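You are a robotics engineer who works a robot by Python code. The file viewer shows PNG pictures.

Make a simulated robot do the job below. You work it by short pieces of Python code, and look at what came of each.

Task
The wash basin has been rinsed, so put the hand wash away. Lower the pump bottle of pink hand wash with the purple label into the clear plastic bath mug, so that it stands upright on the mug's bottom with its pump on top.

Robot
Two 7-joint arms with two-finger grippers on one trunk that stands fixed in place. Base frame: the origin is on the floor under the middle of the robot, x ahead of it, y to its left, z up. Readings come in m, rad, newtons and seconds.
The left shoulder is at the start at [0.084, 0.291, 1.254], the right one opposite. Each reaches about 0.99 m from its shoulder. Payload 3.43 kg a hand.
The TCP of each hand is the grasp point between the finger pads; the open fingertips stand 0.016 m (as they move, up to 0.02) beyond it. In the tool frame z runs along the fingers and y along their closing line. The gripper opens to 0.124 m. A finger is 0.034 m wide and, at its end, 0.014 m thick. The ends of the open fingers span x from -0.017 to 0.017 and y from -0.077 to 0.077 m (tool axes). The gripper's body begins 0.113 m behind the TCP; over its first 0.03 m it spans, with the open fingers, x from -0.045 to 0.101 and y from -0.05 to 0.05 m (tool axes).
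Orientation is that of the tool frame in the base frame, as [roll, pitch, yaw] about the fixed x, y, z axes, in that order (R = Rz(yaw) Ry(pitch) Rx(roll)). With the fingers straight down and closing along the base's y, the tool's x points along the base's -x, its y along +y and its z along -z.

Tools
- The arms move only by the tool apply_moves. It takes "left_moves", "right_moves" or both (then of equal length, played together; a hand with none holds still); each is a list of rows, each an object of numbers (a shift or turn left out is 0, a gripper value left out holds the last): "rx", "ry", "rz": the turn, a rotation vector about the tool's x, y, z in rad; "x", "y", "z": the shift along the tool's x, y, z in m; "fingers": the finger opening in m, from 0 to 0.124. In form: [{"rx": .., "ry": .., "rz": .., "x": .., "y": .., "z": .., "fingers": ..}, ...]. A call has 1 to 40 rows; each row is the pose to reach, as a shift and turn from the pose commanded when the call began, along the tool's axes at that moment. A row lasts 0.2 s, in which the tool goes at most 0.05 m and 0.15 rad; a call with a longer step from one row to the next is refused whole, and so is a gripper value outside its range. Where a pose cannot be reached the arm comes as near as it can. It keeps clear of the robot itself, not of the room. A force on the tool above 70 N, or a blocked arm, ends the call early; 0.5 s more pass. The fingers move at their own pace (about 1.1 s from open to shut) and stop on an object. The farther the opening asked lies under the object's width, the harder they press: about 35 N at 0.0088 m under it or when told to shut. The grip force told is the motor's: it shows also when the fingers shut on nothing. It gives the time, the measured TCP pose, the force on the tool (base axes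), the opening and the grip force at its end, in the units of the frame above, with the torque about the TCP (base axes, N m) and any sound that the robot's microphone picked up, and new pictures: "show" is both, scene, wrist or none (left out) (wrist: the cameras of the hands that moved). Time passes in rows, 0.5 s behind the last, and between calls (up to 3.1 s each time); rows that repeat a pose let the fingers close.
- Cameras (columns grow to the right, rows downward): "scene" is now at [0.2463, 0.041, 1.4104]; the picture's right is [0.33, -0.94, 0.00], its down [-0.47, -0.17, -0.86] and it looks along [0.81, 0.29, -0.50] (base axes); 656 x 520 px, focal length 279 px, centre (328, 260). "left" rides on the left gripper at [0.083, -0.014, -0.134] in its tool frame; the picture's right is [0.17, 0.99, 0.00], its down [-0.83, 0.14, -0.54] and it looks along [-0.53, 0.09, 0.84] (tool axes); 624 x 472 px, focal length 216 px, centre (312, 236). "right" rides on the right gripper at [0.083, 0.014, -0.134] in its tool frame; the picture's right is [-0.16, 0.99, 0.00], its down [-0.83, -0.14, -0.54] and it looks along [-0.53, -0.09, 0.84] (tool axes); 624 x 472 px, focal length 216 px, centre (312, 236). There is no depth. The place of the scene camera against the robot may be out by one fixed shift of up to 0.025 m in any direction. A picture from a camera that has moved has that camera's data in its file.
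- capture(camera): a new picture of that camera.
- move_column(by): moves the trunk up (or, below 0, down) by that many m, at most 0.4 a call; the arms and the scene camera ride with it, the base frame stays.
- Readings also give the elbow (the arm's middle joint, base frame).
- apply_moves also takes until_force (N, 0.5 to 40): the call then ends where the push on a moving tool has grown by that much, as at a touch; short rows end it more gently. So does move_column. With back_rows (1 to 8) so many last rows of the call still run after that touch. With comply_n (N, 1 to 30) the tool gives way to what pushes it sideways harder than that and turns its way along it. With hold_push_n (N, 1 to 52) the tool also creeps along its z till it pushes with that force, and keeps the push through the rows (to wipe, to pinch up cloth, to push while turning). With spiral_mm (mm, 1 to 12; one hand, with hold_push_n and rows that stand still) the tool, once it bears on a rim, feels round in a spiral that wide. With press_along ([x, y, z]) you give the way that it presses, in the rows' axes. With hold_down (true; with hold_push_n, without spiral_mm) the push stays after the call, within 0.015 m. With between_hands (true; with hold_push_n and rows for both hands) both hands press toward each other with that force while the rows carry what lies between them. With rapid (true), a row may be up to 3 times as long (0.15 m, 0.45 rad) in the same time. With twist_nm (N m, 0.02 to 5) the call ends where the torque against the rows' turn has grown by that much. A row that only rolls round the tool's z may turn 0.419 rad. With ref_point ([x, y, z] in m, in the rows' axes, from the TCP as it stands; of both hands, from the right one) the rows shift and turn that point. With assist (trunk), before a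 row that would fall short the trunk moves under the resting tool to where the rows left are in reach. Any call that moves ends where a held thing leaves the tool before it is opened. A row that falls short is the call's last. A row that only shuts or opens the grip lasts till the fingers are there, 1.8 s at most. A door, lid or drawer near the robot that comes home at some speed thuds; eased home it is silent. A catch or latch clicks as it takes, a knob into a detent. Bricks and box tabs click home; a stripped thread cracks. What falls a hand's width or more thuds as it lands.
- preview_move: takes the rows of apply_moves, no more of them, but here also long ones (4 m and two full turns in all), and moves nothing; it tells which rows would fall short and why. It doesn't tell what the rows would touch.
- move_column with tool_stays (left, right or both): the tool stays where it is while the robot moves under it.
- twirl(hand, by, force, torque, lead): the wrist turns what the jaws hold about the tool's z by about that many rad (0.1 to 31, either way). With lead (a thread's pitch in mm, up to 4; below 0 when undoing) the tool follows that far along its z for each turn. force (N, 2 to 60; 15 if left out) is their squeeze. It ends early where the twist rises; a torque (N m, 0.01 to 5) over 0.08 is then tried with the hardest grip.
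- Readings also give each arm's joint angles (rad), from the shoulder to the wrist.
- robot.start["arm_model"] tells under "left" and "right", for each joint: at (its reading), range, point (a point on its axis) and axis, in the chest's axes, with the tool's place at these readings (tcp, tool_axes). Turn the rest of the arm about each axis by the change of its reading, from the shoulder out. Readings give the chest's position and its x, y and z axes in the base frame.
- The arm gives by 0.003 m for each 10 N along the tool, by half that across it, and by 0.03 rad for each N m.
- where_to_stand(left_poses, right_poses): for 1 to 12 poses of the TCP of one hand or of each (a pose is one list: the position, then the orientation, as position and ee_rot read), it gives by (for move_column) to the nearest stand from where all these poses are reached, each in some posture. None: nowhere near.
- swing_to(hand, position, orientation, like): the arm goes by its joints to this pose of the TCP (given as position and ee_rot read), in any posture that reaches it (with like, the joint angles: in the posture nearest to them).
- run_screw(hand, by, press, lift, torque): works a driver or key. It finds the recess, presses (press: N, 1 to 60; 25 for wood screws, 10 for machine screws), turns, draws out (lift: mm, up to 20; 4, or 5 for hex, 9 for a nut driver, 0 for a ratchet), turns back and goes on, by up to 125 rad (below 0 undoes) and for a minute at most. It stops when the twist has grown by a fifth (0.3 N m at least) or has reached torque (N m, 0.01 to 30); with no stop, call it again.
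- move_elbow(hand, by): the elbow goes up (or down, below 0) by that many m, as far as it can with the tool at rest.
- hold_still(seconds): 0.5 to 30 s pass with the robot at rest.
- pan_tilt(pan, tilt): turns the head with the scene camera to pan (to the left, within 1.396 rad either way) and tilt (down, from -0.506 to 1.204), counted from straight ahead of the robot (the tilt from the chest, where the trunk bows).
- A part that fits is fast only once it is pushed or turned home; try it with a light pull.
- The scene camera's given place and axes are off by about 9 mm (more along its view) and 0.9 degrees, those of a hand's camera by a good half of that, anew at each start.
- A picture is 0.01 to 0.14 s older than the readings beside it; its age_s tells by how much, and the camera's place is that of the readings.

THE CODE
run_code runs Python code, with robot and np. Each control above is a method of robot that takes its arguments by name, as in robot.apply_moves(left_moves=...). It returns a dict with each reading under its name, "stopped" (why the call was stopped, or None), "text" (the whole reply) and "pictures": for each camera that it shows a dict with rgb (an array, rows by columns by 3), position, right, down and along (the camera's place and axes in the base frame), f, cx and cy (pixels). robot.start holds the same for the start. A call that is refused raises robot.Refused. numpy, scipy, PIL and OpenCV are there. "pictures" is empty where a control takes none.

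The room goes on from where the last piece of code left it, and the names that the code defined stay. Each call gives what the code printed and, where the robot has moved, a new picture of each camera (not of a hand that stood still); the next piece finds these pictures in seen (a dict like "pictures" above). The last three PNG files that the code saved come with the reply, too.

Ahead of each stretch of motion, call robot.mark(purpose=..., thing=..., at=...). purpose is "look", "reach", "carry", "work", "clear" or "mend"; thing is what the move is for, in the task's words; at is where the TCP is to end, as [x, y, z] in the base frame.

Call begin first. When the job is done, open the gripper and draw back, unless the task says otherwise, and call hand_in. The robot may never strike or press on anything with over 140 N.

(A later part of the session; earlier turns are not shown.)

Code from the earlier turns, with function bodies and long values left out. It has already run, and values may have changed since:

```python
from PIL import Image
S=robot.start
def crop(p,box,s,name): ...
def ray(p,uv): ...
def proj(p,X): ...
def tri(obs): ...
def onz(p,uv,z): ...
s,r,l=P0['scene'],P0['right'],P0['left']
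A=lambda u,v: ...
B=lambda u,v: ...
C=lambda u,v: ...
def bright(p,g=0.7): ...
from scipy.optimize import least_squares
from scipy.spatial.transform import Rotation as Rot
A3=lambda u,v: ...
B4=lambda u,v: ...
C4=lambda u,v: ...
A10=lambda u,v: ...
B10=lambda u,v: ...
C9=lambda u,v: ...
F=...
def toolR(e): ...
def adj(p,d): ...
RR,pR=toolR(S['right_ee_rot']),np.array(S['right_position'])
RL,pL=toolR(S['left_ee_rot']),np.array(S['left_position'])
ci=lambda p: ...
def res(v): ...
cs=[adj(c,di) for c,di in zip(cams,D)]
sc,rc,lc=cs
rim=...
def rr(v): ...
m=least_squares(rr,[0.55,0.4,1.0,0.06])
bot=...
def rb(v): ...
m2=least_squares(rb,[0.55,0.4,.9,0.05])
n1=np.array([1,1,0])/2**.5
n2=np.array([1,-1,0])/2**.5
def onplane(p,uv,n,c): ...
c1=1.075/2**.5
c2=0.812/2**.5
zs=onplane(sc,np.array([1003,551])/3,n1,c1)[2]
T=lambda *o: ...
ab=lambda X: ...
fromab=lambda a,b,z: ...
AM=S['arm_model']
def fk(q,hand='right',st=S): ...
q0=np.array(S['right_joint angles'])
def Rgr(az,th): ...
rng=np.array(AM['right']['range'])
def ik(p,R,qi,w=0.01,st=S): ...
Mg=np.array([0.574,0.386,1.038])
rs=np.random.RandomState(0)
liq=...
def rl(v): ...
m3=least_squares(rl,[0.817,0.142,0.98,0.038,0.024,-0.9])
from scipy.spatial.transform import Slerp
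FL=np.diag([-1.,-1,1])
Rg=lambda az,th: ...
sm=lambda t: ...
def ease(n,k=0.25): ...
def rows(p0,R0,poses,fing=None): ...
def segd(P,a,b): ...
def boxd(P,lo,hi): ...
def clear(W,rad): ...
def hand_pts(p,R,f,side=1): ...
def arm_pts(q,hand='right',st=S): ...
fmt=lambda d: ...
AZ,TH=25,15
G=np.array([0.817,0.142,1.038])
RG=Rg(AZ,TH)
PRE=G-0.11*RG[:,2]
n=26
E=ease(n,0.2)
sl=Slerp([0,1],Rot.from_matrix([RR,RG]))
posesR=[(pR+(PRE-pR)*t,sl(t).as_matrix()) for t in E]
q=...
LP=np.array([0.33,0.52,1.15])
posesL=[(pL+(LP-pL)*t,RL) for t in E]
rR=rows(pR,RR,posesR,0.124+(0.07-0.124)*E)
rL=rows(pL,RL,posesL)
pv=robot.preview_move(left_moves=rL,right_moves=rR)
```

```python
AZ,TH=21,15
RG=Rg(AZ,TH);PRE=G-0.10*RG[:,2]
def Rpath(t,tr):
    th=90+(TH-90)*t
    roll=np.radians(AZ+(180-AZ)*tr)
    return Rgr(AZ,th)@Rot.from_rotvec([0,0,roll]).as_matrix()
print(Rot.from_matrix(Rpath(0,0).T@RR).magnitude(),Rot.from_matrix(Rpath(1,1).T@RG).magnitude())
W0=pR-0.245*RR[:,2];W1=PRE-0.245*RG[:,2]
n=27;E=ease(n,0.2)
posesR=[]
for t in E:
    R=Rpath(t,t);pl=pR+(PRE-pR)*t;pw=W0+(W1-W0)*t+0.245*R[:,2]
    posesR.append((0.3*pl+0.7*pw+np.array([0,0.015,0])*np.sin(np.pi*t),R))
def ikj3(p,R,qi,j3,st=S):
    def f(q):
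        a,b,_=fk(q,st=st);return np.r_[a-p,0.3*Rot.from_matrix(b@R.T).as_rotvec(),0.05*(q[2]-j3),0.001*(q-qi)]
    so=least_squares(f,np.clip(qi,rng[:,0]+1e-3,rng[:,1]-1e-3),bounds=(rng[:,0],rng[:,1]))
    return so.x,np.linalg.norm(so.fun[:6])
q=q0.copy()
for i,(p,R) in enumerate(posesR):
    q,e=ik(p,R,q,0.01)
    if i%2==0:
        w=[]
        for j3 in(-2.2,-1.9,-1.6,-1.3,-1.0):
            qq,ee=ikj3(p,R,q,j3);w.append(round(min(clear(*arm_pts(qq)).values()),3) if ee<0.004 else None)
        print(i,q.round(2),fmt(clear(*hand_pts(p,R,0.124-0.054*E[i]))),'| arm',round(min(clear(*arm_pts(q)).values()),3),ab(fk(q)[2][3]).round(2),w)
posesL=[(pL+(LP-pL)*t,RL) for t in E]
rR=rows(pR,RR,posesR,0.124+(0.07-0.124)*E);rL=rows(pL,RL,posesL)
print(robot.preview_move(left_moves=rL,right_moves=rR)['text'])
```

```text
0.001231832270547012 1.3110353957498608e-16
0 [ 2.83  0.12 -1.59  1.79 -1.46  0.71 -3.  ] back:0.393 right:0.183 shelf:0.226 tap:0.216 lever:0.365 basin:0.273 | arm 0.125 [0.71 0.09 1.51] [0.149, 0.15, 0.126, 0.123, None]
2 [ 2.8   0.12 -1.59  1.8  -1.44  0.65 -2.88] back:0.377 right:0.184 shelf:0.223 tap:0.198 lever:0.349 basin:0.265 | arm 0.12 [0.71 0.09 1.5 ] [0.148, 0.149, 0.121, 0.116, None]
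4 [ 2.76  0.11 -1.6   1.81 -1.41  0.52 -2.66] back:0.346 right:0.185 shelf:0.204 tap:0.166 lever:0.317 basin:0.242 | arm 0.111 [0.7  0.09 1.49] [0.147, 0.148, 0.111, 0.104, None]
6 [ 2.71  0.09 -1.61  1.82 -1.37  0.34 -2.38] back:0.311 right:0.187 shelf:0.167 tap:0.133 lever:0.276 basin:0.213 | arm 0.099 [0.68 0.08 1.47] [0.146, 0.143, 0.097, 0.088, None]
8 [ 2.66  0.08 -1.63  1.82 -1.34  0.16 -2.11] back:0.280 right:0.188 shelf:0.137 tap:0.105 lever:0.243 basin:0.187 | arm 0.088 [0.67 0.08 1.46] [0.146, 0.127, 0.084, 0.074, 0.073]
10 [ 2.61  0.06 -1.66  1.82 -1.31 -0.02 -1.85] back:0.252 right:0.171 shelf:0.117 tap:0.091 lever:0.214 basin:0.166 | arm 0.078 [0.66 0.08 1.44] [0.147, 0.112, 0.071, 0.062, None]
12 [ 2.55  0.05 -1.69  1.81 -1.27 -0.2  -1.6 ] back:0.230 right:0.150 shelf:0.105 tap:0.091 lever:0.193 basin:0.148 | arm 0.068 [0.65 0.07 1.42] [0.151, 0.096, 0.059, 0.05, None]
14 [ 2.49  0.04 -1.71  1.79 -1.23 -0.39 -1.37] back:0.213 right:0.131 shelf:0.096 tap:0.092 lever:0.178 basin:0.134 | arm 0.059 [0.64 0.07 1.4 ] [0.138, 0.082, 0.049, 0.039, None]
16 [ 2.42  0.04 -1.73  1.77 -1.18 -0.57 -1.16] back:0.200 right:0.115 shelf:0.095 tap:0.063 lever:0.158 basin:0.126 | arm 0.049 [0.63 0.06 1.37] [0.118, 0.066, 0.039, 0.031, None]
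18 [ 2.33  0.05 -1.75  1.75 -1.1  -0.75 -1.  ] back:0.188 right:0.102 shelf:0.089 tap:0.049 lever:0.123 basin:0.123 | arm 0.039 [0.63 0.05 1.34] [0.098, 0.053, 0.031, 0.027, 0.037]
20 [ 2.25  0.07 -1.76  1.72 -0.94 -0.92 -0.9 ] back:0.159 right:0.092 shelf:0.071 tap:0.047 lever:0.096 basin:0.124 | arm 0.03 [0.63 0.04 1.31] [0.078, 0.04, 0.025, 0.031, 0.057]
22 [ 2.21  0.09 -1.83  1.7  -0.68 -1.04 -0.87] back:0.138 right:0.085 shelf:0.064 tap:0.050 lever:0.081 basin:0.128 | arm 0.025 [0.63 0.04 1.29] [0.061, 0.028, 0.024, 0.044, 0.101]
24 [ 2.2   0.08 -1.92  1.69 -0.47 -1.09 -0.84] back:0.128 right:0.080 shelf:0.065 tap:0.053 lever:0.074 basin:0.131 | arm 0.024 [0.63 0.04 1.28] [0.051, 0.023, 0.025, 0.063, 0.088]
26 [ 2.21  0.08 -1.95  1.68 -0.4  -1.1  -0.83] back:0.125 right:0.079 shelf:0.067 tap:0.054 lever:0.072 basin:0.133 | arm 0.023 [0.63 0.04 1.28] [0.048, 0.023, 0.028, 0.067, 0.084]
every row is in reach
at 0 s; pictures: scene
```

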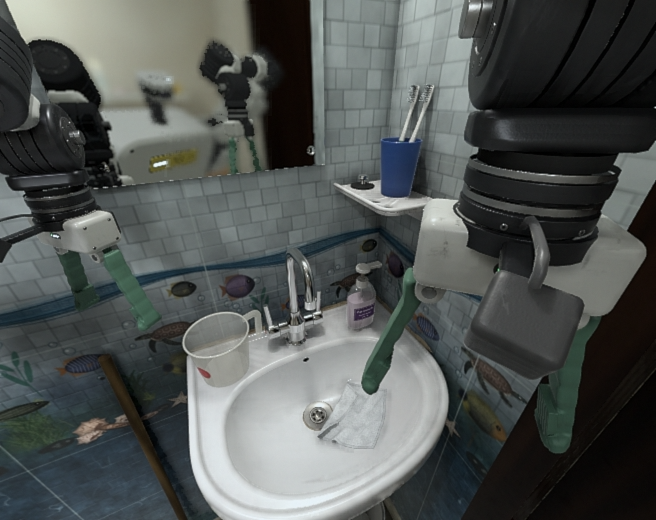

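```python
robot.mark(purpose='reach',thing='pump bottle of pink hand wash',at=[float(x) for x in PRE])
o1=robot.apply_moves(left_moves=rL,right_moves=rR)
print(o1['text']);print(ab(np.array(o1['right_elbow'])),PRE)
```

```text
time: 5.9
left_position: [0.3308, 0.5182, 1.1497]
left_ee_rot: [3.141, -0.001, -3.141]
left_force: [0.9, 0.3, 0.4]
left_torque: [0.02, 0.01, -0.04]
left_grip_width: 0.124
left_gripper_force: 0.1
left_joint angles: [0.799, 2.3, -0.093, 2.269, -1.234, 0.67, 2.25]
left_elbow: [0.0458, 0.5773, 1.5079]
right_position: [0.7271, 0.1051, 1.0656]
right_ee_rot: [3.134, -1.308, 0.373]
right_force: [0.0, -0.3, 1.2]
right_torque: [0.0, 0.0, 0.0]
right_grip_width: 0.071
right_gripper_force: 0.1
right_joint angles: [2.231, 0.066, -1.981, 1.681, -0.407, -1.089, -0.782]
right_elbow: [0.4688, -0.2885, 1.2939]
left joints allow a turn about the tool's z of: [5.236, -0.698]
right joints allow a turn about the tool's z of: [4.189, -0.524]
trunk travel left (down, up): [-0.411, 0.18]
chest position: [0.0678, 0.0005, 1.264]
chest axes: [[0.8642, 0.0001, -0.5031], [0.0, 1.0, 0.0001], [0.5031, -0.0001, 0.8642]]
head pan, tilt: [0.339, 0.527]
[0.6326 0.0387 1.2939] [0.7268 0.1074 1.0639]
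at 6 s; pictures: scene, right, left
```

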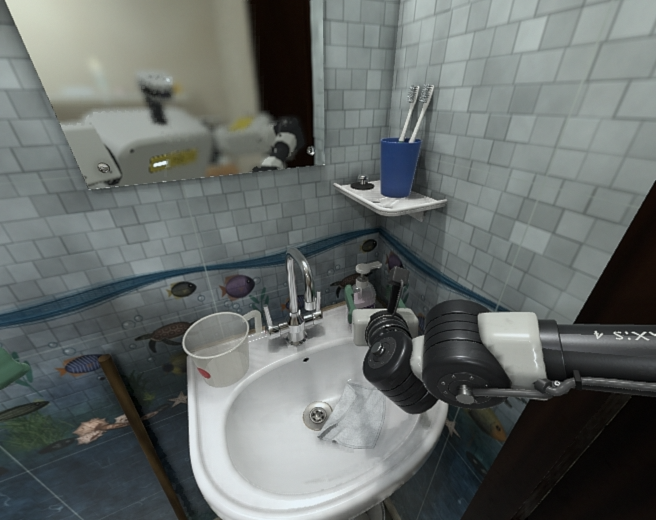

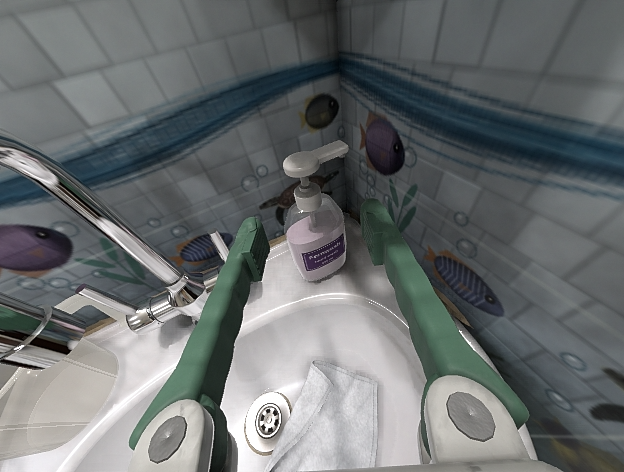

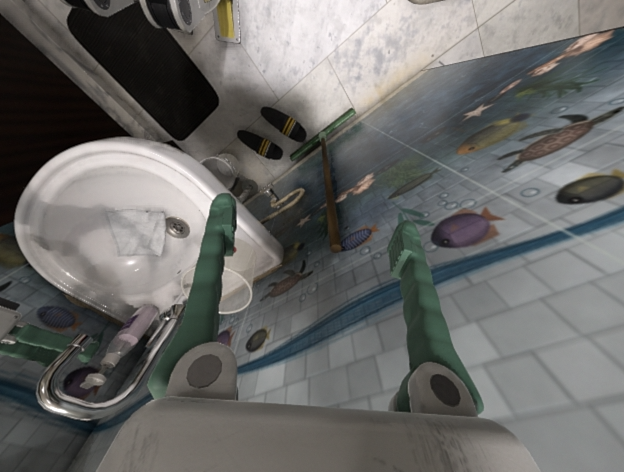

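```python
P1=dict(seen);r1=P1['right'];l1=P1['left']
crop(bright(r1),(260,125,380,295),9,'a.png')
crop(bright(r1),(0,40,624,472),3,'b.png')
crop(bright(l1),(0,180,400,430),4,'c.png')
print({k:v for k,v in r1.items() if k!='rgb'})
```

```text
{'position': array([0.6304, 0.0535, 1.1784]), 'right': array([ 0.3149, -0.9358, -0.1582]), 'down': array([-0.7357, -0.1353, -0.6637]), 'along': array([ 0.5996,  0.3254, -0.7311]), 'f': 216.3, 'cx': 312.0, 'cy': 236.0, 'age_s': 0.024}
at 6 s; pictures: a.png, b.png, c.png
```

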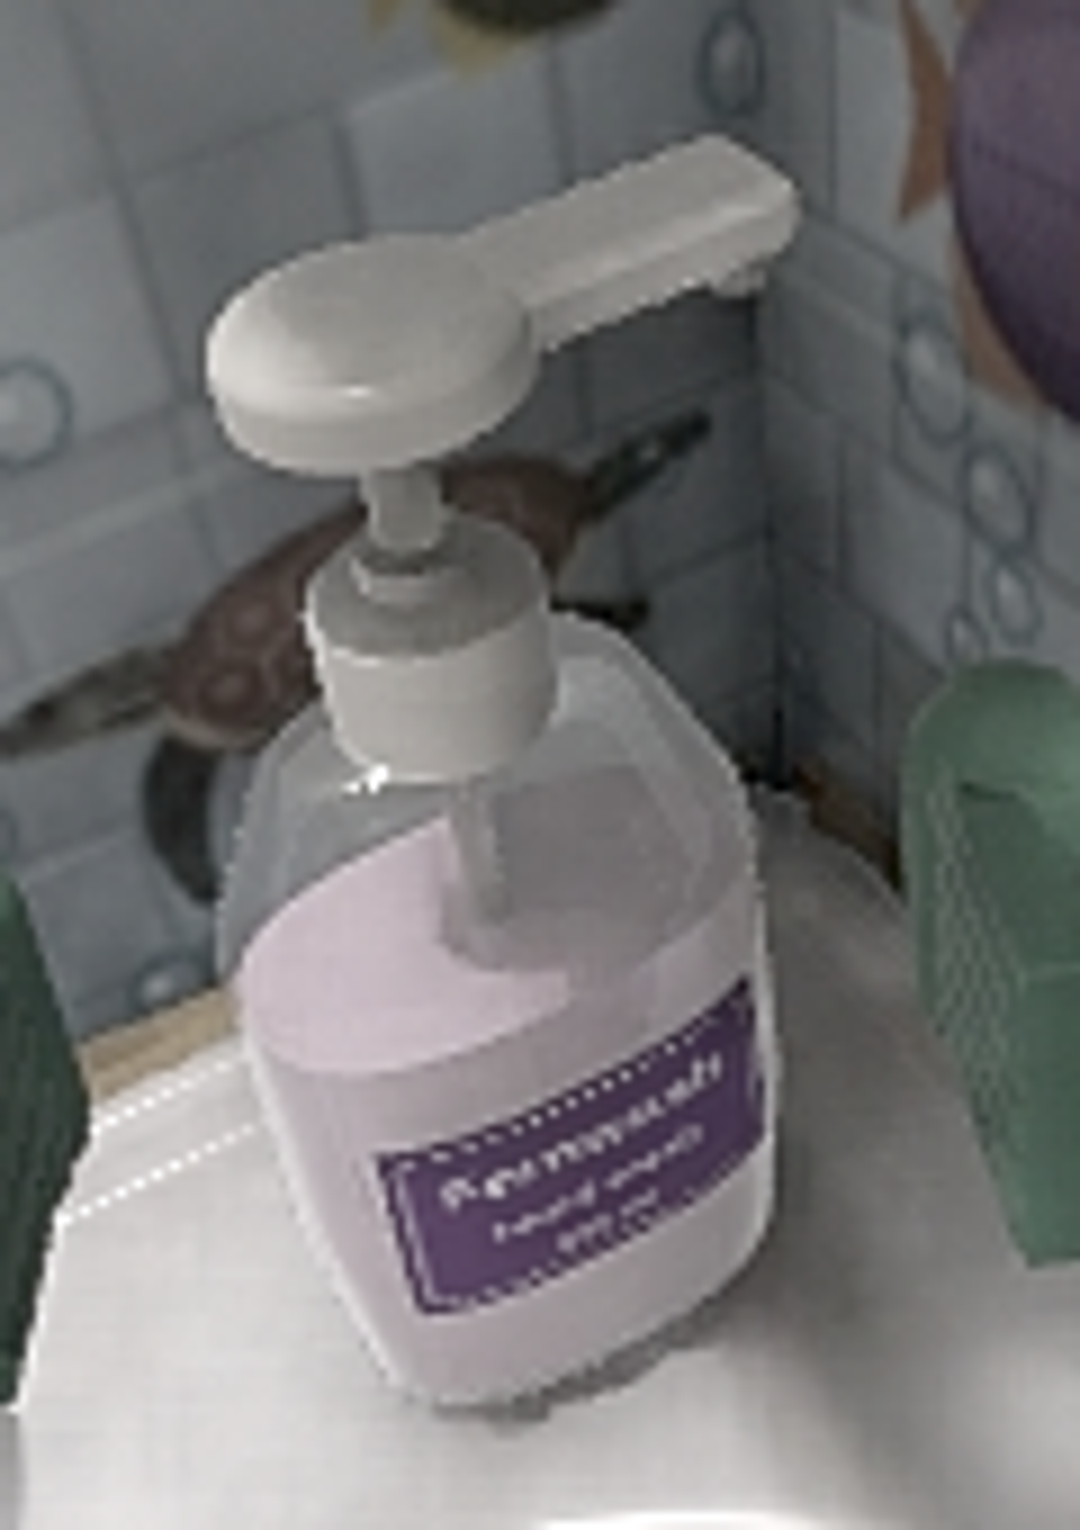

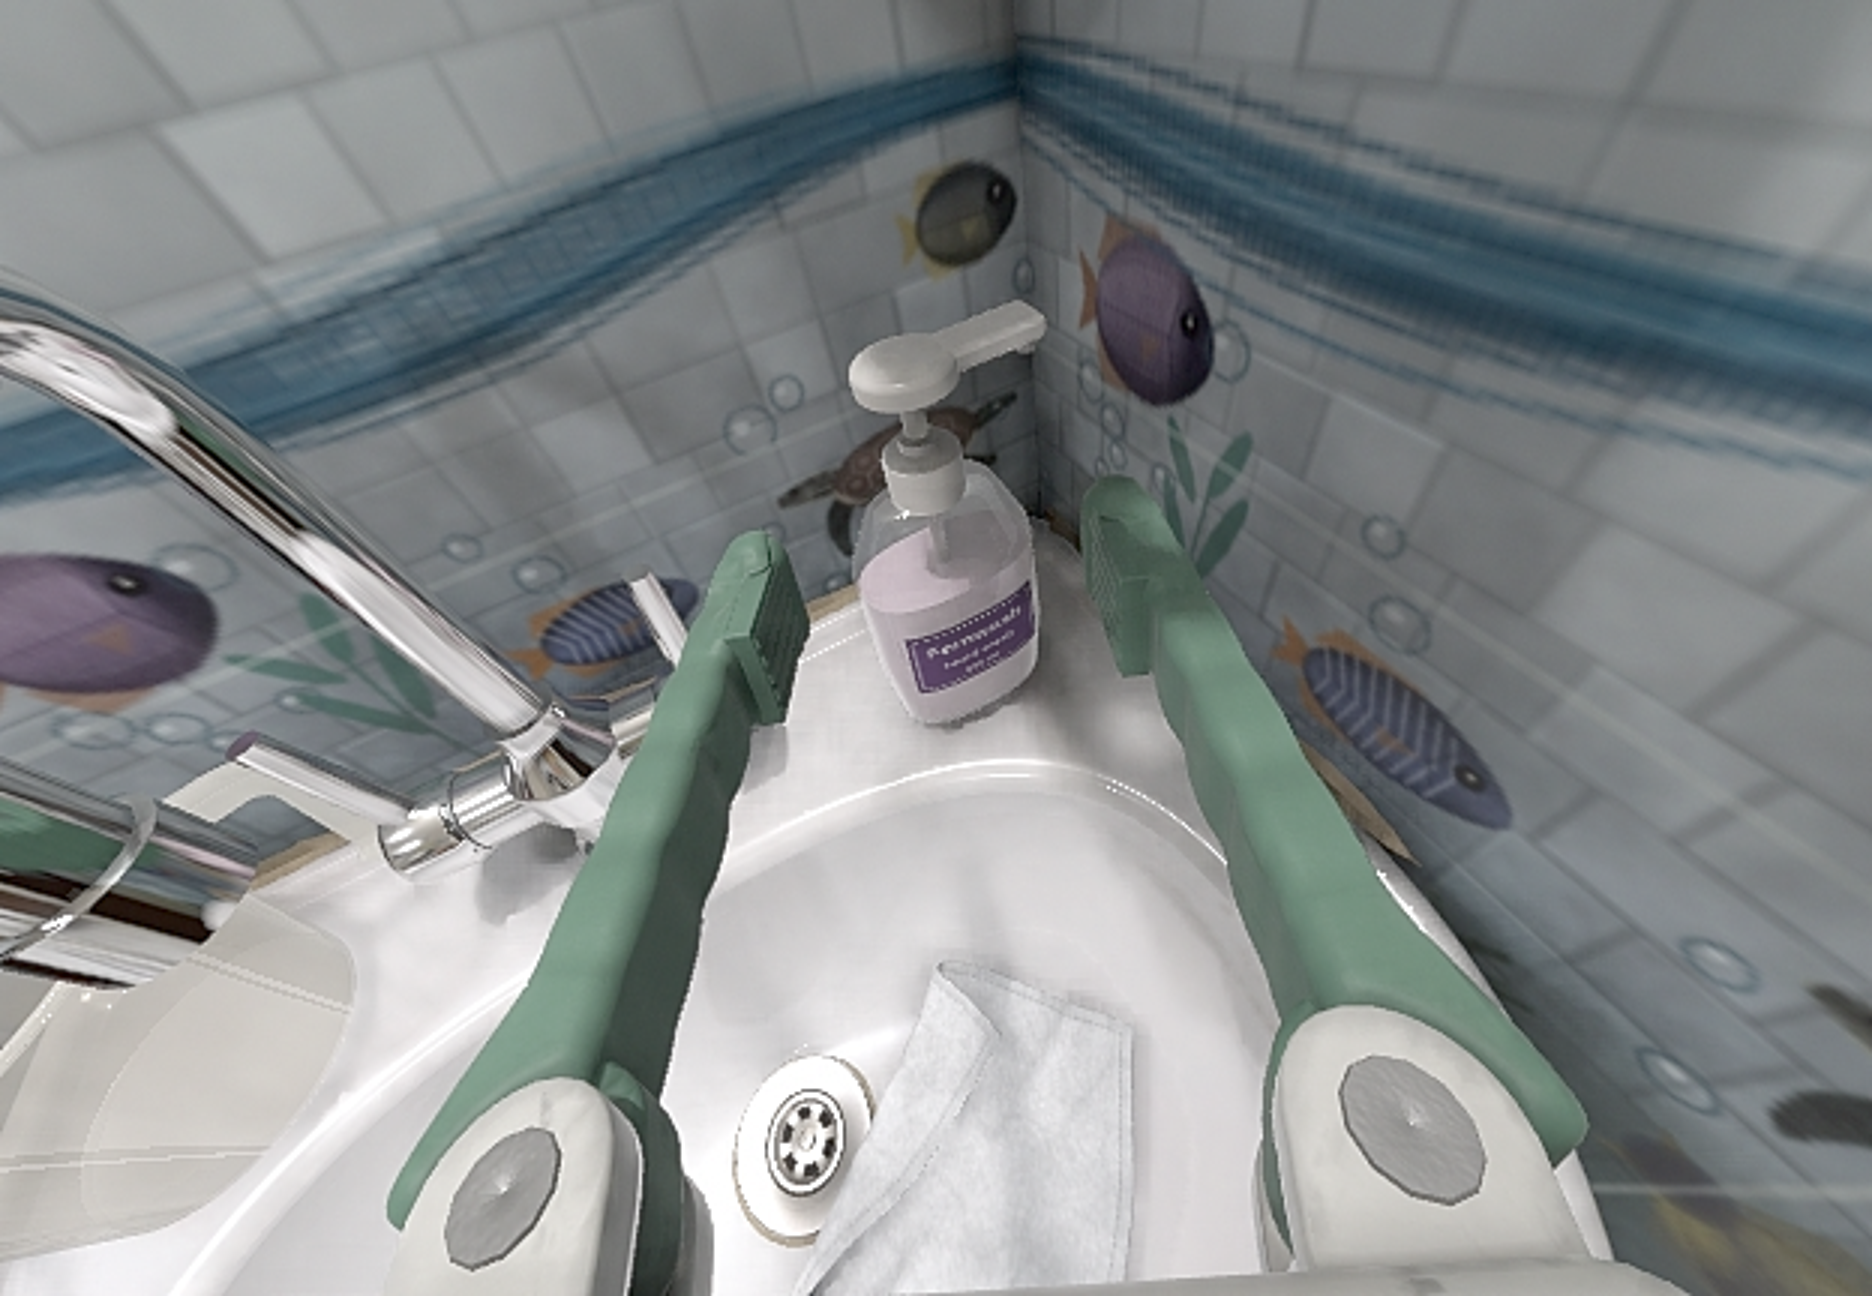

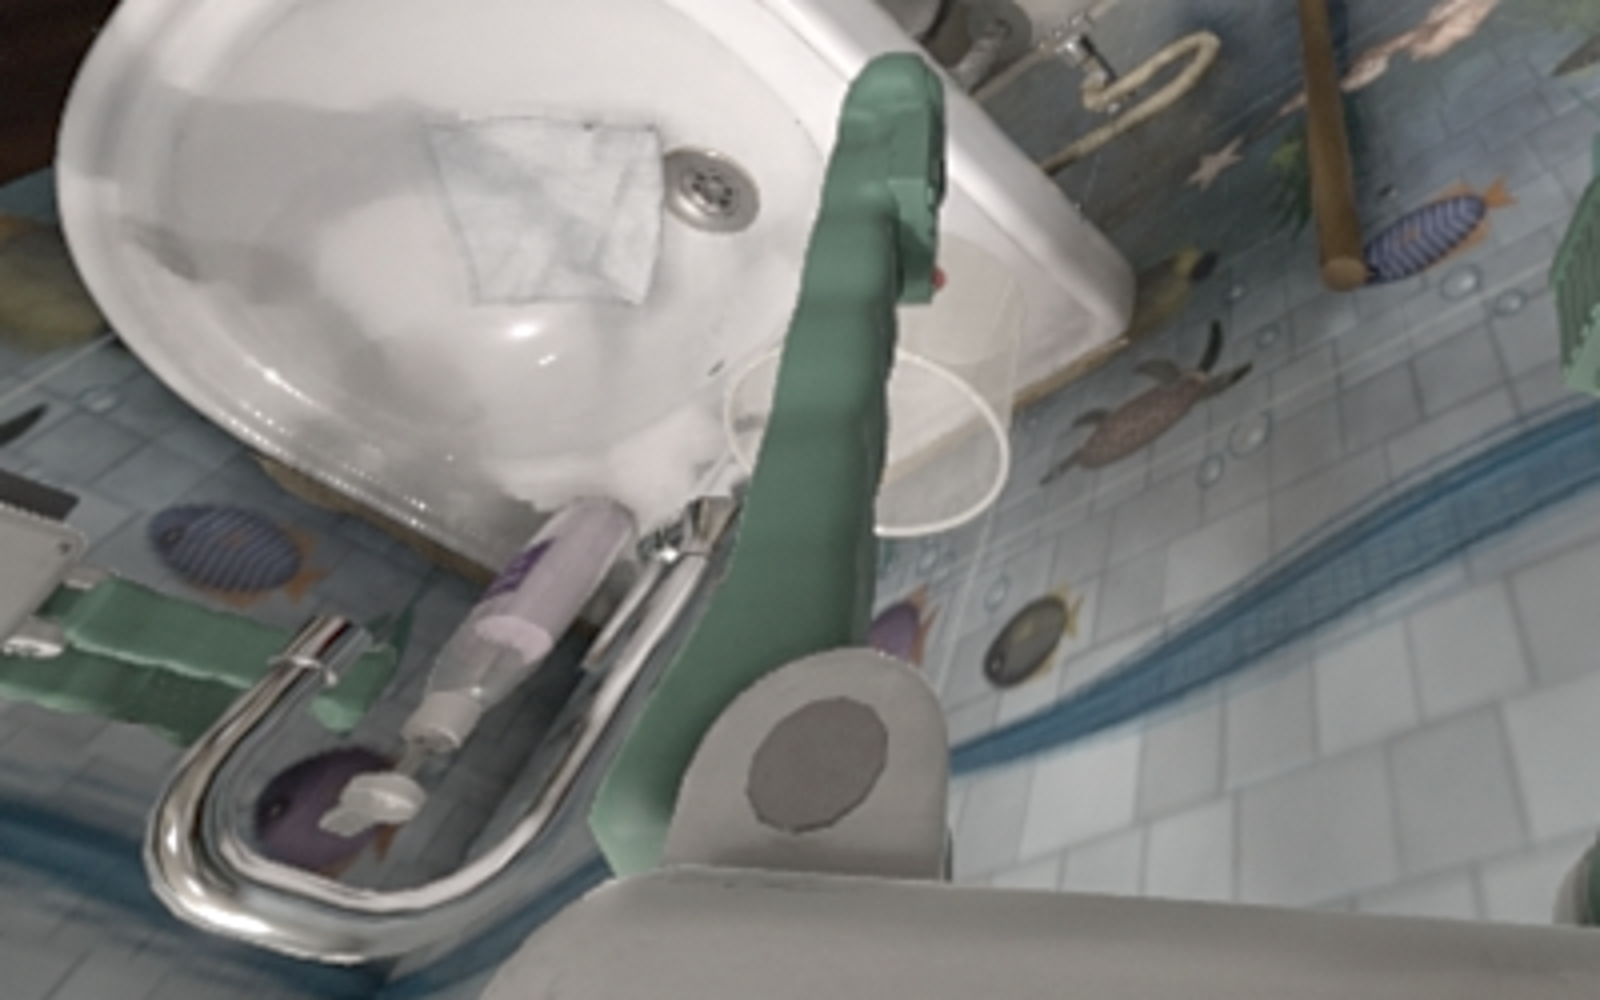

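```python
D9=lambda u,v:(r1,np.array([260+u/9,125+v/9]))
D3=lambda u,v:(r1,np.array([u/3,40+v/3]))
E4=lambda u,v:(l1,np.array([u/4,180+v/4]))
F2={k:list(v) for k,v in F.items()}
F2['leverL']=F2['leverL'][:2]
add={'drain':[D3(806,1140),E4(711,187)],'pumptop':[D9(366,318),E4(382,803)],'collar_top':[D9(426,587),E4(432,738)],
'label_bl':[D9(420,1315)],'label_tl':[D9(376,1153)],'leverR':[D3(641,577),E4(592,665)],'leverL':[D3(241,747)],
'cloth1':[D3(1135,1022),E4(476,303)],'cloth3':[E4(425,125)],'cloth4':[E4(660,126)],'w_purple_eye':[D3(123,583)],'w_olive_eye':[E4(999,667)],
'w_corner_eye':[D3(995,190)],'r_stripe_eye':[D3(1467,776),E4(170,540)],'r_purple_eye':[D3(1190,322)],'w_star':[E4(1216,165)],
'w_bubble':[E4(1249,436)],'w_bubble2':[E4(997,593)],'w_bubble3':[D3(196,567)],'w_bubble4':[E4(1461,283)],'stick':[E4(1343,273)],'sealR':[D3(1420,865)]}
for k,v in add.items():F2[k]+=v
F2.pop('cloth2');F2.pop('nozzle')
mount={id(s):0,id(r):1,id(l):2,id(r1):1,id(l1):2}
def adjc(p,d):
    Bc=np.c_[p['right'],p['down'],p['along']];q=dict(p);q['position']=p['position']+Bc@d[:3]
    N=Bc@Rot.from_rotvec(d[3:]).as_matrix()
    q['right'],q['down'],q['along']=N.T;return q
pose=lambda o,h='right':(np.array(o[h+'_position']),toolR(o[h+'_ee_rot']))
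p1,R1=pose(o1)
# symmetric pairs on the right gripper: (picture, pose, uv at -y, uv at +y, first guess)
SY=[(r1,(p1,R1),D3(502,1195)[1],D3(1411,1128)[1],[0.02,0.035,-0.11]),(r1,(p1,R1),D3(748,637)[1],D3(1120,581)[1],[0.017,0.035,-0.015]),(r1,(p1,R1),D3(785,722)[1],D3(1123,677)[1],[-0.017,0.035,-0.015])]
def bundle(F2):
    names=list(F2);X0=np.array([tri(F2[n])[0] for n in names]+[x[4] for x in SY])
    def res(v):
        d=v[:18].reshape(3,6);X=v[18:].reshape(-1,3);o=[];cache={}
        def cam(p):
            if id(p) not in cache:cache[id(p)]=adjc(p,d[mount[id(p)]])
            return cache[id(p)]
        for n,x in zip(names,X):
            for p,uv in F2[n]: o+=list((proj(cam(p),x)-uv)/0.5)
        for (p,(pp,R_),u1,u2,_),x in zip(SY,X[len(names):]):
            o+=list((proj(cam(p),pp+R_@(x*[1,-1,1]))-u1)/1.)+list((proj(cam(p),pp+R_@x)-u2)/1.)
        o+=list(d[0,:3]/0.012)+list(d[0,3:]/0.009)
        for i in(1,2):o+=list(d[i,:3]/0.003)+list(d[i,3:]/0.005)
        return np.array(o)
    so=least_squares(res,np.r_[np.zeros(18),X0.ravel()],loss='soft_l1',f_scale=2)
    X=so.x[18:].reshape(-1,3)
    return so.x[:18].reshape(3,6),dict(zip(names,X)),X[len(names):]
D,XX,SYX=bundle(F2);print(D,SYX)
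cam=lambda p:adjc(p,D[mount[id(p)]])
for n in F2: print(n,XX[n],[(proj(cam(p),XX[n])-uv).round(1).tolist() for p,uv in F2[n]])
def circ(obs,x0,fix=None):
    def f(v):
        o=[np.linalg.norm(onz(cam(p),uv,v[2])[:2]-v[:2])-v[3] for p,uv in obs]
        if fix is not None:o+=list(10*(v[:2]-fix))
        return o
    m=least_squares(f,x0);return m.x,round(m.fun.std(),4)
rim2=rim+[E4(728,410),E4(748,365),E4(740,455),E4(920,360),E4(980,402),E4(1004,455),E4(975,512),E4(910,532)]
print('rim',circ(rim2,m.x));print('bot',circ(bot+[D3(355,980),D3(335,1070),D3(270,1160),D3(320,938),D3(85,1150),D3(130,1050)],m2.x))
cx=XX['collar_top'][:2]
print('collar top',circ([D9(308,610),D9(335,650),D9(400,660),D9(470,643),D9(525,605),D9(543,565),D9(510,525)],[*cx,1.038,.014],cx))
print('collar bot',circ([D9(335,735),D9(375,772),D9(430,781),D9(490,767),D9(540,725),D9(557,685)],[*cx,1.02,.014],cx))
print('head bot',circ([D9(222,420),D9(265,462),D9(330,476),D9(410,465),D9(490,420),D9(533,370)],[*cx,1.06,.018],cx))
```

```text
[[ 0.0121 -0.0101 -0.0006  0.0025 -0.0058 -0.0034]
 [-0.0033 -0.0026  0.0058  0.0037  0.0083  0.0043]
 [-0.0046 -0.006  -0.003  -0.0179 -0.003   0.0001]] [[ 0.0198  0.0339 -0.1103]
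 [ 0.0207  0.0313 -0.0391]
 [-0.0024  0.0323 -0.0359]]
drain [0.6089 0.1853 0.7737] [[-0.1, 0.4], [-0.4, 0.1], [-0.1, -0.5], [-0.3, -0.2], [0.0, 0.8]]
pumptop [0.8045 0.1417 1.0782] [[0.4, 0.7], [0.1, -0.3], [0.1, 0.3], [0.0, 0.2], [0.1, 0.8]]
collar_top [0.8049 0.1415 1.0448] [[0.2, 0.5], [-0.2, -0.1], [-0.2, -0.5], [-0.2, -0.5], [0.3, 0.2]]
label_bl [0.7704 0.1491 0.9405] [[-0.5, 0.1], [0.3, -0.1], [-0.2, -0.3], [0.3, -0.2]]
label_tl [0.772  0.1496 0.9764] [[0.2, 0.2], [0.3, 0.1], [0.0, 0.1], [0.1, 0.1]]
leverR [0.7434 0.2288 1.0292] [[0.6, -0.3], [0.3, -0.3], [-0.2, -0.1], [-0.2, -0.1]]
leverL [0.6542 0.3202 1.0294] [[-0.4, -0.0], [-0.3, 0.2], [-0.0, 0.0]]
cloth1 [0.6941 0.0426 0.8248] [[-0.1, 0.2], [-0.6, 0.5], [0.5, 0.0], [-0.2, 0.2], [-0.2, 0.6]]
cloth3 [0.562  0.0443 0.8154] [[0.1, 0.1], [-0.0, -0.2], [1.2, -0.1], [-1.6, 0.6]]
cloth4 [0.5601 0.1654 0.7799] [[0.2, 0.2], [0.2, -0.3], [-0.3, 0.1], [0.3, 0.3]]
w_purple_eye [0.6826 0.3744 1.0643] [[-0.6, 0.4], [0.5, -0.3], [-0.6, 0.4], [0.3, 0.0]]
w_olive_eye [0.6011 0.4557 1.0867] [[-0.0, -0.9], [0.1, -0.0], [-0.2, -0.5]]
w_corner_eye [0.922  0.1416 1.0876] [[-0.4, -0.1], [-0.3, -0.3], [0.0, -0.2]]
r_stripe_eye [ 0.7595 -0.0365  0.9721] [[0.1, -2.0], [1.4, 2.7], [0.5, -0.3], [0.5, 0.5], [0.3, -0.3]]
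r_yellow_eye [ 0.64   -0.1683  0.8877] [[0.1, 0.0], [0.1, 0.0]]
r_star [ 0.7043 -0.1151  0.7471] [[-0.3, -0.3], [-0.6, -0.3]]
r_purple_eye [0.8972 0.0598 1.0434] [[0.3, 0.1], [0.3, 3.0], [-0.0, 0.5]]
w_star [0.5347 0.5251 0.7688] [[0.3, -0.3], [0.4, -0.5], [-0.2, 0.1]]
w_bubble [0.5115 0.5448 1.031 ] [[0.2, 0.0], [0.2, -0.3], [-0.1, 0.3]]
w_bubble2 [0.6092 0.4467 1.0509] [[0.1, 0.5], [0.0, -0.1], [0.0, 0.5]]
w_bubble3 [0.6954 0.3622 1.0606] [[0.4, -0.3], [0.3, -0.2], [0.1, 0.1]]
w_bubble4 [0.4375 0.619  1.0053] [[-0.2, 0.3], [-0.1, 0.1], [0.1, 0.2]]
corner_wave [0.9305 0.1316 1.1234] [[-0.3, -0.4], [-0.2, -0.1], [-0.0, -0.1]]
sealR [ 0.7553 -0.0416  0.9162] [[-0.1, 0.1], [-2.3, -0.6], [-1.5, -0.8], [-0.6, -0.8]]
stick [0.4649 0.5805 0.9699] [[-0.0, -0.5], [-0.4, -0.2], [0.3, -0.2]]
rim (array([0.5664, 0.3802, 1.0122, 0.061 ]), np.float64(0.0012))
bot (array([0.5661, 0.3796, 0.9075, 0.0477]), np.float64(0.0015))
collar top (array([0.8049, 0.1415, 1.0448, 0.0139]), np.float64(0.0003))
collar bot (array([0.8049, 0.1415, 1.0269, 0.0138]), np.float64(0.0005))
head bot (array([0.8049, 0.1415, 1.0708, 0.0169]), np.float64(0.0006))
at 6 s; pictures: none, as the robot has not moved
```

```python
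import cv2
s1=P1['scene'];mount[id(s1)]=0
for k in('r_stripe_eye','r_purple_eye'):F2[k]=[o for o in F2[k] if o[0] is not r]
F2.pop('sealR')
D,XX,SYX=bundle(F2);print(D,XX['collar_top'])
def plane_fit(keys):
    P=np.array([XX[k][:2] for k in keys]);c=P.mean(0);nn=np.linalg.svd(P-c)[2][1];nn*=np.sign(nn[0]);return np.arctan2(nn[1],nn[0]),nn@c
pb=plane_fit([k for k in XX if k.startswith('w_')]+['corner_wave']);print(np.degrees(pb[0]),pb[1])
def frames(w):
    a=w[0];N1=np.array([np.cos(a),np.sin(a),0]);N2=np.array([np.sin(a),-np.cos(a),0]);O=N1*w[1]+N2*w[2];Z=np.array([0,0,1.])
    return [(O,-N2,Z),(O,-N1,Z),(O,-N2,-N1)]
W=np.array([pb[0],pb[1],XX['r_stripe_eye'][:2]@[np.sin(pb[0]),-np.cos(pb[0])]])
EXT=[(0,0.95,0.55,1.3,0.0015),(0,0.45,0.6,1.3,0.0015),(0,1.3,0,1.3,0.004)]
def ortho(p,k):
    O,U,V=frames(W)[k];u0,u1,v0,v1,st=EXT[k]
    uu,vv=np.meshgrid(np.arange(u0,u1,st),np.arange(v0,v1,st))
    X=O+uu[...,None]*U+vv[...,None]*V;c=cam(p);uv=proj(c,X)-0.5
    uv[(X-c['position'])@c['along']<0.02]=-99
    return cv2.remap(p['rgb'],uv[...,0].astype('f4'),uv[...,1].astype('f4'),cv2.INTER_CUBIC),X
views=[s1,r,l,r1,l1]
im=np.vstack([np.hstack([ortho(p,0)[0][::-1,::-1],ortho(p,1)[0][::-1]]) for p in views])
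im=np.hstack([im[:1500],np.vstack([im[1500:],im[:500]*0])[:1500]])
Image.fromarray((255*(im/255.)**.7).astype('u1')).save('a.png')
```

```text
[[ 0.0111 -0.0108 -0.0011  0.0019 -0.0054 -0.0036]
 [-0.0043 -0.0028  0.0058  0.0044  0.0108  0.0045]
 [-0.0029 -0.0056 -0.0028 -0.017  -0.0034 -0.0005]] [0.8061 0.1425 1.0442]
45.32616622340032 0.7485268685587521
Traceback (most recent call last):
  File "code12", line 22, in <module>
    im=np.vstack([np.hstack([ortho(p,0)[0][::-1,::-1],ortho(p,1)[0][::-1]]) for p in views])
                  ~~~~~~~~~^^^^^^^^^^^^^^^^^^^^^^^^^^^^^^^^^^^^^^^^^^^^^^^^
ValueError: all the input array dimensions except for the concatenation axis must match exactly, but along dimension 0, the array at index 0 has size 500 and the array at index 1 has size 467
at 6 s; pictures: none, as the robot has not moved
```

```python
EXT[1]=(0,0.45,0.55,1.3,0.0015)
im=np.vstack([np.hstack([ortho(p,0)[0][::-1,::-1],ortho(p,1)[0][::-1]]) for p in views])
im=np.hstack([im[:1500],np.vstack([im[1500:],im[:500]*0])[:1500]])
Image.fromarray((255*(im/255.)**.7).astype('u1')).save('a.png')
def feat(im):
    g=np.log(im.astype('f4')+12);return cv2.GaussianBlur(g,(0,0),1.2)-cv2.GaussianBlur(g,(0,0),6)
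def matches(views,h=18,sr=8,thr=0.85):
    out=[]
    for k in range(3):
        O=[ortho(p,k) for p in views];X=O[0][1];Fe=[feat(o[0]) for o in O]
        bad=[]
        for o in O:
            a=o[0].astype(int);bad.append(cv2.dilate((a.sum(2)==0).astype('u1'),np.ones((2*(h+sr)+1,)*2,'u1'))>0)
        Oo,U,V=frames(W)[k];st=EXT[k][4]
        for y in range(h+sr,X.shape[0]-h-sr,20):
            for x in range(h+sr,X.shape[1]-h-sr,20):
                best=[]
                for i in range(len(views)):
                    if bad[i][y,x]:continue
                    t=Fe[i][y-h:y+h+1,x-h:x+h+1];ob=[(views[i],proj(cam(views[i]),X[y,x]))]
                    if t.std()<0.02:continue
                    for j in range(len(views)):
                        if j==i or bad[j][y,x]:continue
                        c=cv2.matchTemplate(Fe[j][y-h-sr:y+h+sr+1,x-h-sr:x+h+sr+1],t,cv2.TM_CCOEFF_NORMED)
                        b,a=np.unravel_index(c.argmax(),c.shape)
                        if c[b,a]<thr or min(a,b)<1 or max(a,b)>2*sr-1:continue
                        g=np.array([c[b,a+1]-c[b,a-1],c[b+1,a]-c[b-1,a]])/2
                        hxy=(c[b+1,a+1]+c[b-1,a-1]-c[b+1,a-1]-c[b-1,a+1])/4
                        H=np.array([[c[b,a+1]+c[b,a-1]-2*c[b,a],hxy],[hxy,c[b+1,a]+c[b-1,a]-2*c[b,a]]])
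                        if np.linalg.eigvalsh(-H)[0]<0.015:continue
                        d=np.array([a,b])-sr-np.linalg.solve(H,g)
                        ob.append((views[j],proj(cam(views[j]),X[y,x]+st*(d[0]*U+d[1]*V))))
                    if len(ob)>len(best):best=ob
                if len(best)>1:out.append((k,np.array([(X[y,x]-Oo)@U,(X[y,x]-Oo)@V]),best))
    return out
MM=matches(views)
from collections import Counter
vi=lambda p:[i for i,v in enumerate(views) if v is p][0]
print(len(MM),Counter((k,tuple(sorted(vi(p) for p,_ in ob))) for k,_,ob in MM))
```

```text
259 Counter({(0, (0, 2, 4)): 64, (0, (2, 4)): 39, (1, (0, 1)): 38, (0, (0, 1)): 23, (0, (0, 2)): 16, (2, (2, 4)): 14, (0, (0, 4)): 13, (0, (0, 3)): 10, (1, (1, 3)): 10, (1, (2, 4)): 6, (1, (0, 1, 3)): 6, (2, (1, 2, 4)): 4, (2, (1, 4)): 4, (0, (0, 1, 2)): 3, (1, (1, 3, 4)): 3, (2, (1, 2)): 2, (1, (1, 4)): 1, (1, (1, 2, 3, 4)): 1, (1, (1, 2)): 1, (1, (2, 3)): 1})
at 6 s; pictures: a.png
```

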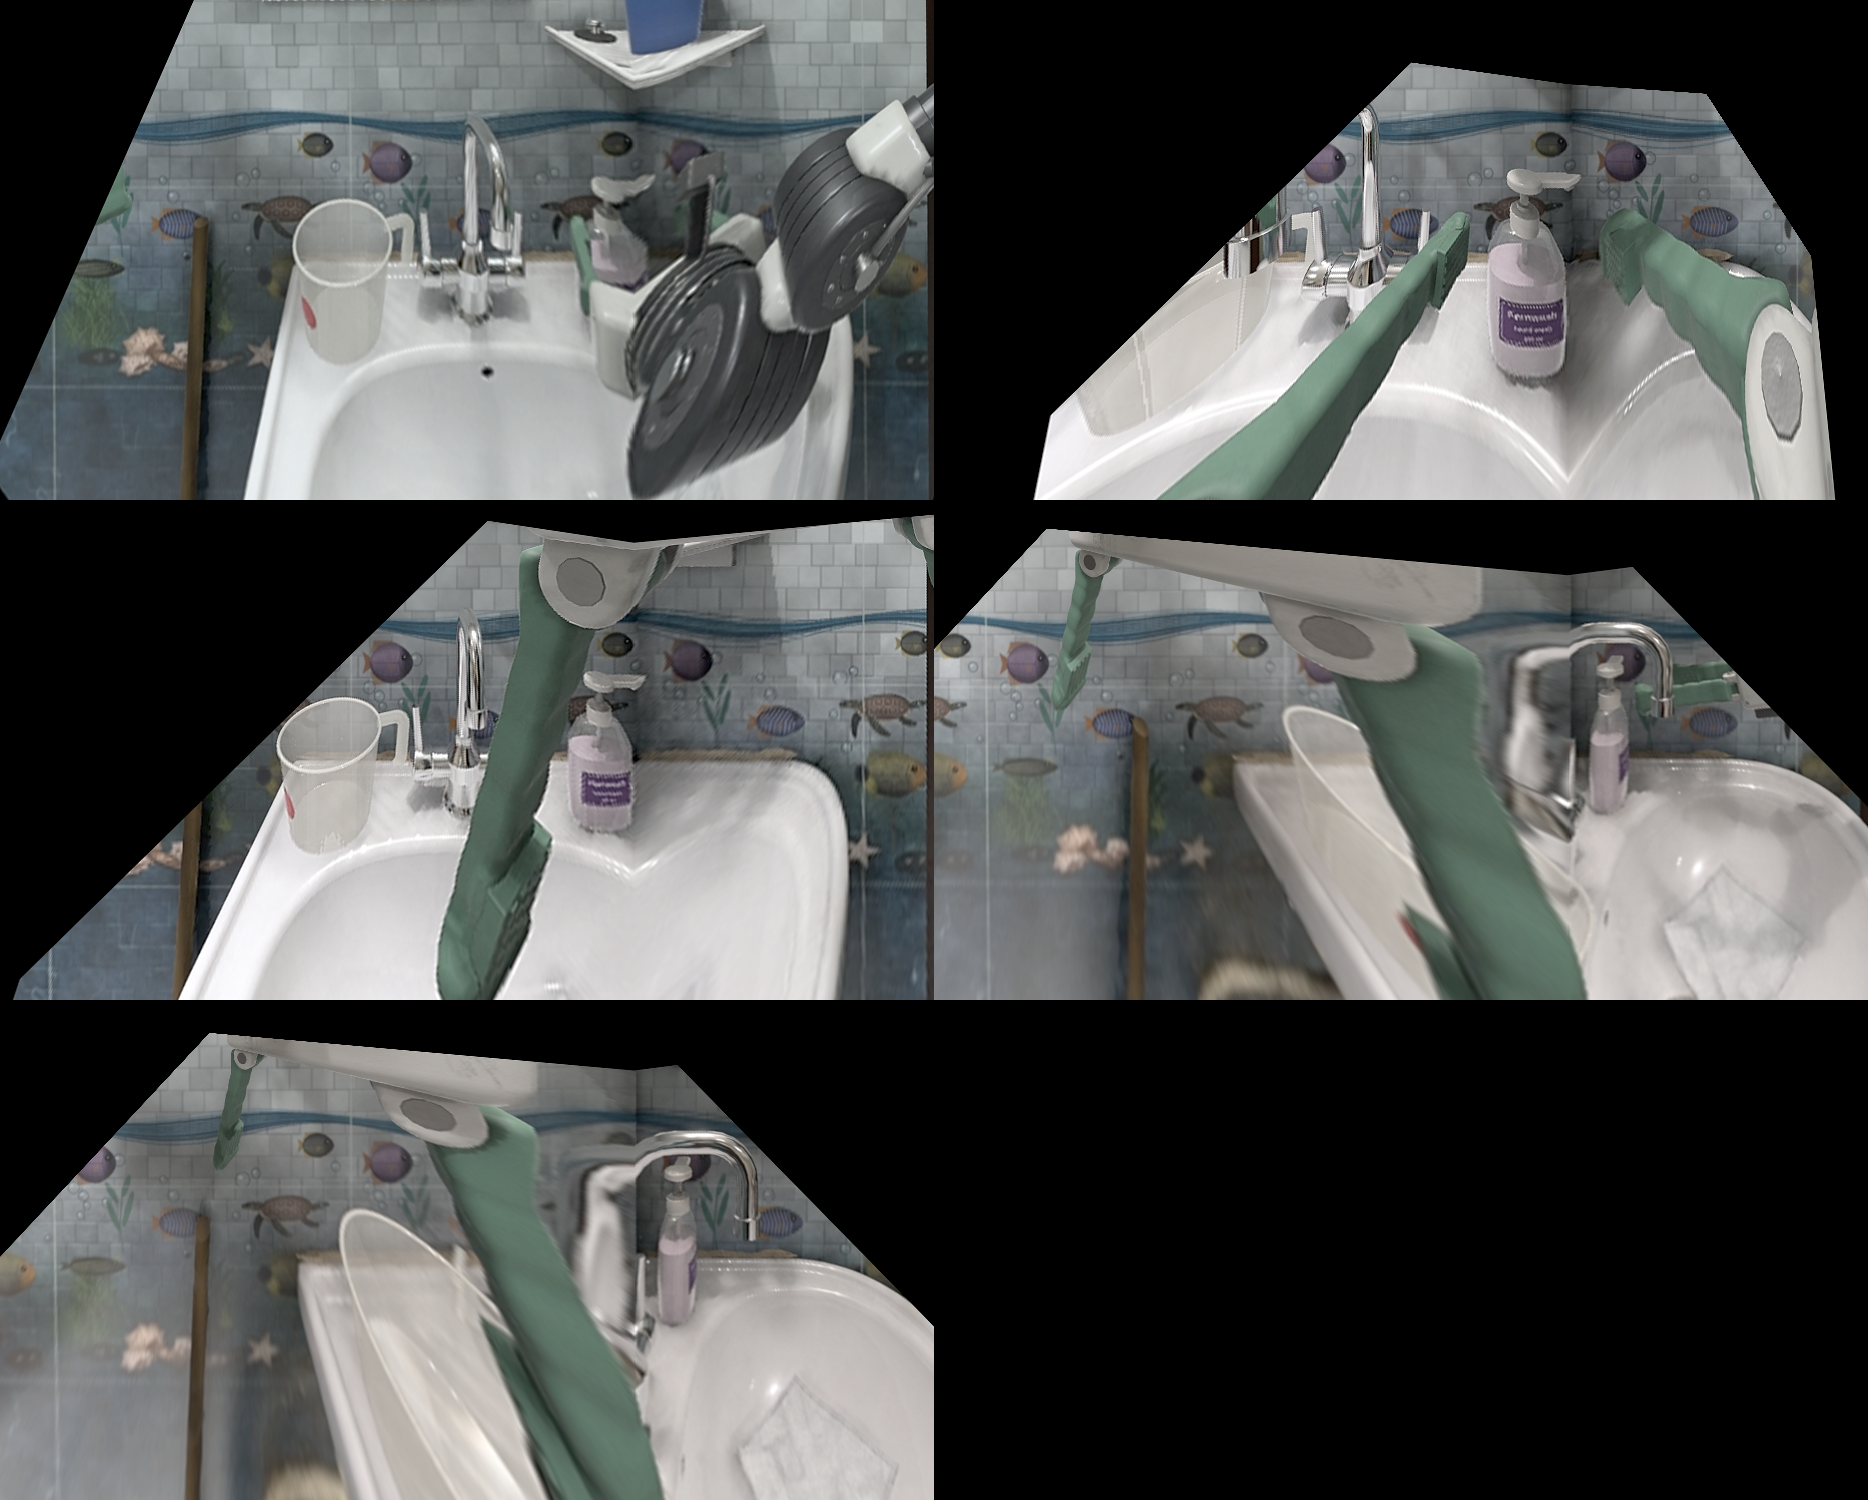

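```python
def fit(MM,F2,views,extra=False):
    allp=views+[s];nv=len(allp);idx={id(p):i for i,p in enumerate(allp)}
    # pairwise transfer through the plane
    pr={}
    for k,_,ob in MM:
        for j in range(1,len(ob)): pr.setdefault((k,idx[id(ob[0][0])],idx[id(ob[j][0])]),[]).append(np.r_[ob[0][1],ob[j][1]])
    pr={k:np.array(v) for k,v in pr.items()}
    def getc(v):
        d=v[:18].reshape(3,6);e=v[24:24+6*nv].reshape(nv,6);cs=[]
        for i,p in enumerate(allp):
            c=adjc(p,d[mount[id(p)]]+e[i]);c['f']=p['f']*(1+v[21+mount[id(p)]]);cs.append(c)
        return cs
    def res(v,show=False):
        cs=getc(v);fr=frames(v[18:21]);o=[]
        for (k,i,j),a in pr.items():
            O,U,V=fr[k];N=np.cross(U,V);c=cs[i]
            d=c['along']+np.outer((a[:,0]-c['cx'])/c['f'],c['right'])+np.outer((a[:,1]-c['cy'])/c['f'],c['down'])
            X=c['position']+d*(((O-c['position'])@N)/(d@N))[:,None]
            e=proj(cs[j],X)-a[:,2:];o.append(e.ravel()/0.6)
            if show:print(k,i,j,len(a),np.median(np.abs(e),0).round(2))
        for n,ob in F2.items():
            oo=[(cs[idx[id(p)]],uv) for p,uv in ob];X=tri(oo)[0]
            o+=[(proj(c,X)-uv)/0.7 for c,uv in oo]
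        for (p,(pp,R_),u1,u2,_),x in zip(SY,v[24+6*nv:].reshape(-1,3)):
            c=cs[idx[id(p)]];o+=[(proj(c,pp+R_@(x*[1,-1,1]))-u1),(proj(c,pp+R_@x)-u2)]
        d=v[:18].reshape(3,6);e=v[24:24+6*nv].reshape(nv,6)
        o+=[d[0,:3]/0.012,d[0,3:]/0.009,d[1:,:3].ravel()/0.003,d[1:,3:].ravel()/0.005,e[:,:3].ravel()/0.0008,e[:,3:].ravel()/0.0015,v[21:24]/(0.02 if extra else 1e-4)]
        return np.concatenate(o)
    v0=np.r_[D.ravel(),W,np.zeros(3+6*nv),np.array([x[4] for x in SY]).ravel()]
    so=least_squares(res,v0,loss='soft_l1',f_scale=1.5,x_scale=0.003)
    cs=getc(so.x);print('cost',so.cost,'\n',so.x[:18].reshape(3,6),so.x[18:24],'\n',so.x[24:24+6*nv].reshape(nv,6),so.x[24+6*nv:])
    return so.x,(lambda p:cs[idx[id(p)]]),res
for ex in(False,True):
    v,camf,res_=fit(MM,F2,views,ex)
    print({n:tri([(camf(p),uv) for p,uv in F2[n]])[0] for n in('collar_top','pumptop','drain')})
res_(v,True);
```

```text
cost 208.72080357189182 
 [[ 0.0177 -0.0104  0.0014  0.0014 -0.0129  0.0009]
 [-0.0021 -0.0035  0.0076  0.003   0.0074  0.0064]
 [-0.0035 -0.0022 -0.0032 -0.0099 -0.002  -0.0005]] [ 0.7876  0.75    0.567  -0.      0.     -0.    ] 
 [[ 0.      0.0002  0.0005 -0.     -0.0001  0.0005]
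 [-0.     -0.0001 -0.0003  0.0005 -0.0002  0.001 ]
 [-0.0002 -0.0007  0.     -0.0006 -0.0003  0.0004]
 [-0.0001 -0.0001  0.0007 -0.0002  0.0007 -0.0005]
 [-0.      0.0005 -0.0002  0.0001  0.0001 -0.0005]
 [ 0.     -0.0003 -0.0005  0.0001 -0.0002 -0.0005]] [ 0.014   0.0368 -0.1062  0.0146  0.0341 -0.0285 -0.0104  0.0351 -0.0254]
{'collar_top': array([0.8081, 0.1421, 1.0427]), 'pumptop': array([0.8076, 0.142 , 1.0761]), 'drain': array([0.6098, 0.1859, 0.7719])}
cost 208.10396105727511 
 [[ 0.0179 -0.0105  0.0015  0.0011 -0.0131  0.0008]
 [-0.0023 -0.0033  0.0066  0.0033  0.0074  0.0063]
 [-0.004  -0.0025 -0.0033 -0.0104 -0.0018 -0.0003]] [ 0.7869  0.7494  0.566  -0.0003  0.0017 -0.0012] 
 [[ 0.      0.0002  0.0005 -0.     -0.0001  0.0005]
 [-0.     -0.0001 -0.0003  0.0007 -0.0002  0.0008]
 [-0.0002 -0.0007  0.     -0.0006 -0.0003  0.0005]
 [-0.0001 -0.0001  0.0006 -0.0004  0.0007 -0.0003]
 [-0.0001  0.0005 -0.0002  0.0001  0.0001 -0.0005]
 [ 0.     -0.0003 -0.0005  0.0001 -0.0001 -0.0005]] [ 0.0148  0.0365 -0.1073  0.0154  0.0338 -0.0301 -0.0093  0.0348 -0.027 ]
{'collar_top': array([0.8073, 0.1418, 1.0433]), 'pumptop': array([0.8068, 0.1418, 1.0766]), 'drain': array([0.6094, 0.1856, 0.7725])}
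0 1 0 5 [0.41 0.15]
0 0 1 21 [0.37 0.22]
0 0 2 82 [0.08 0.08]
0 4 0 2 [0.32 0.32]
0 4 2 1 [0.1  0.04]
0 0 4 75 [0.06 0.06]
0 2 4 39 [0.07 0.06]
0 0 3 10 [0.12 0.14]
1 0 1 42 [0.08 0.07]
1 1 0 2 [0.13 0.35]
1 2 4 7 [0.58 3.99]
1 1 3 14 [0.14 0.06]
1 4 1 1 [0.09 0.23]
1 2 1 1 [0.06 0.06]
1 2 3 2 [0.06 0.47]
1 1 4 3 [0.46 0.26]
1 1 2 1 [0.21 0.24]
1 0 3 5 [0.5  0.12]
2 2 4 15 [0.08 0.22]
2 2 1 1 [0.28 0.25]
2 1 2 5 [0.3  0.07]
2 1 4 6 [0.25 0.1 ]
2 4 1 1 [0.72 0.4 ]
at 6 s; pictures: none, as the robot has not moved
```

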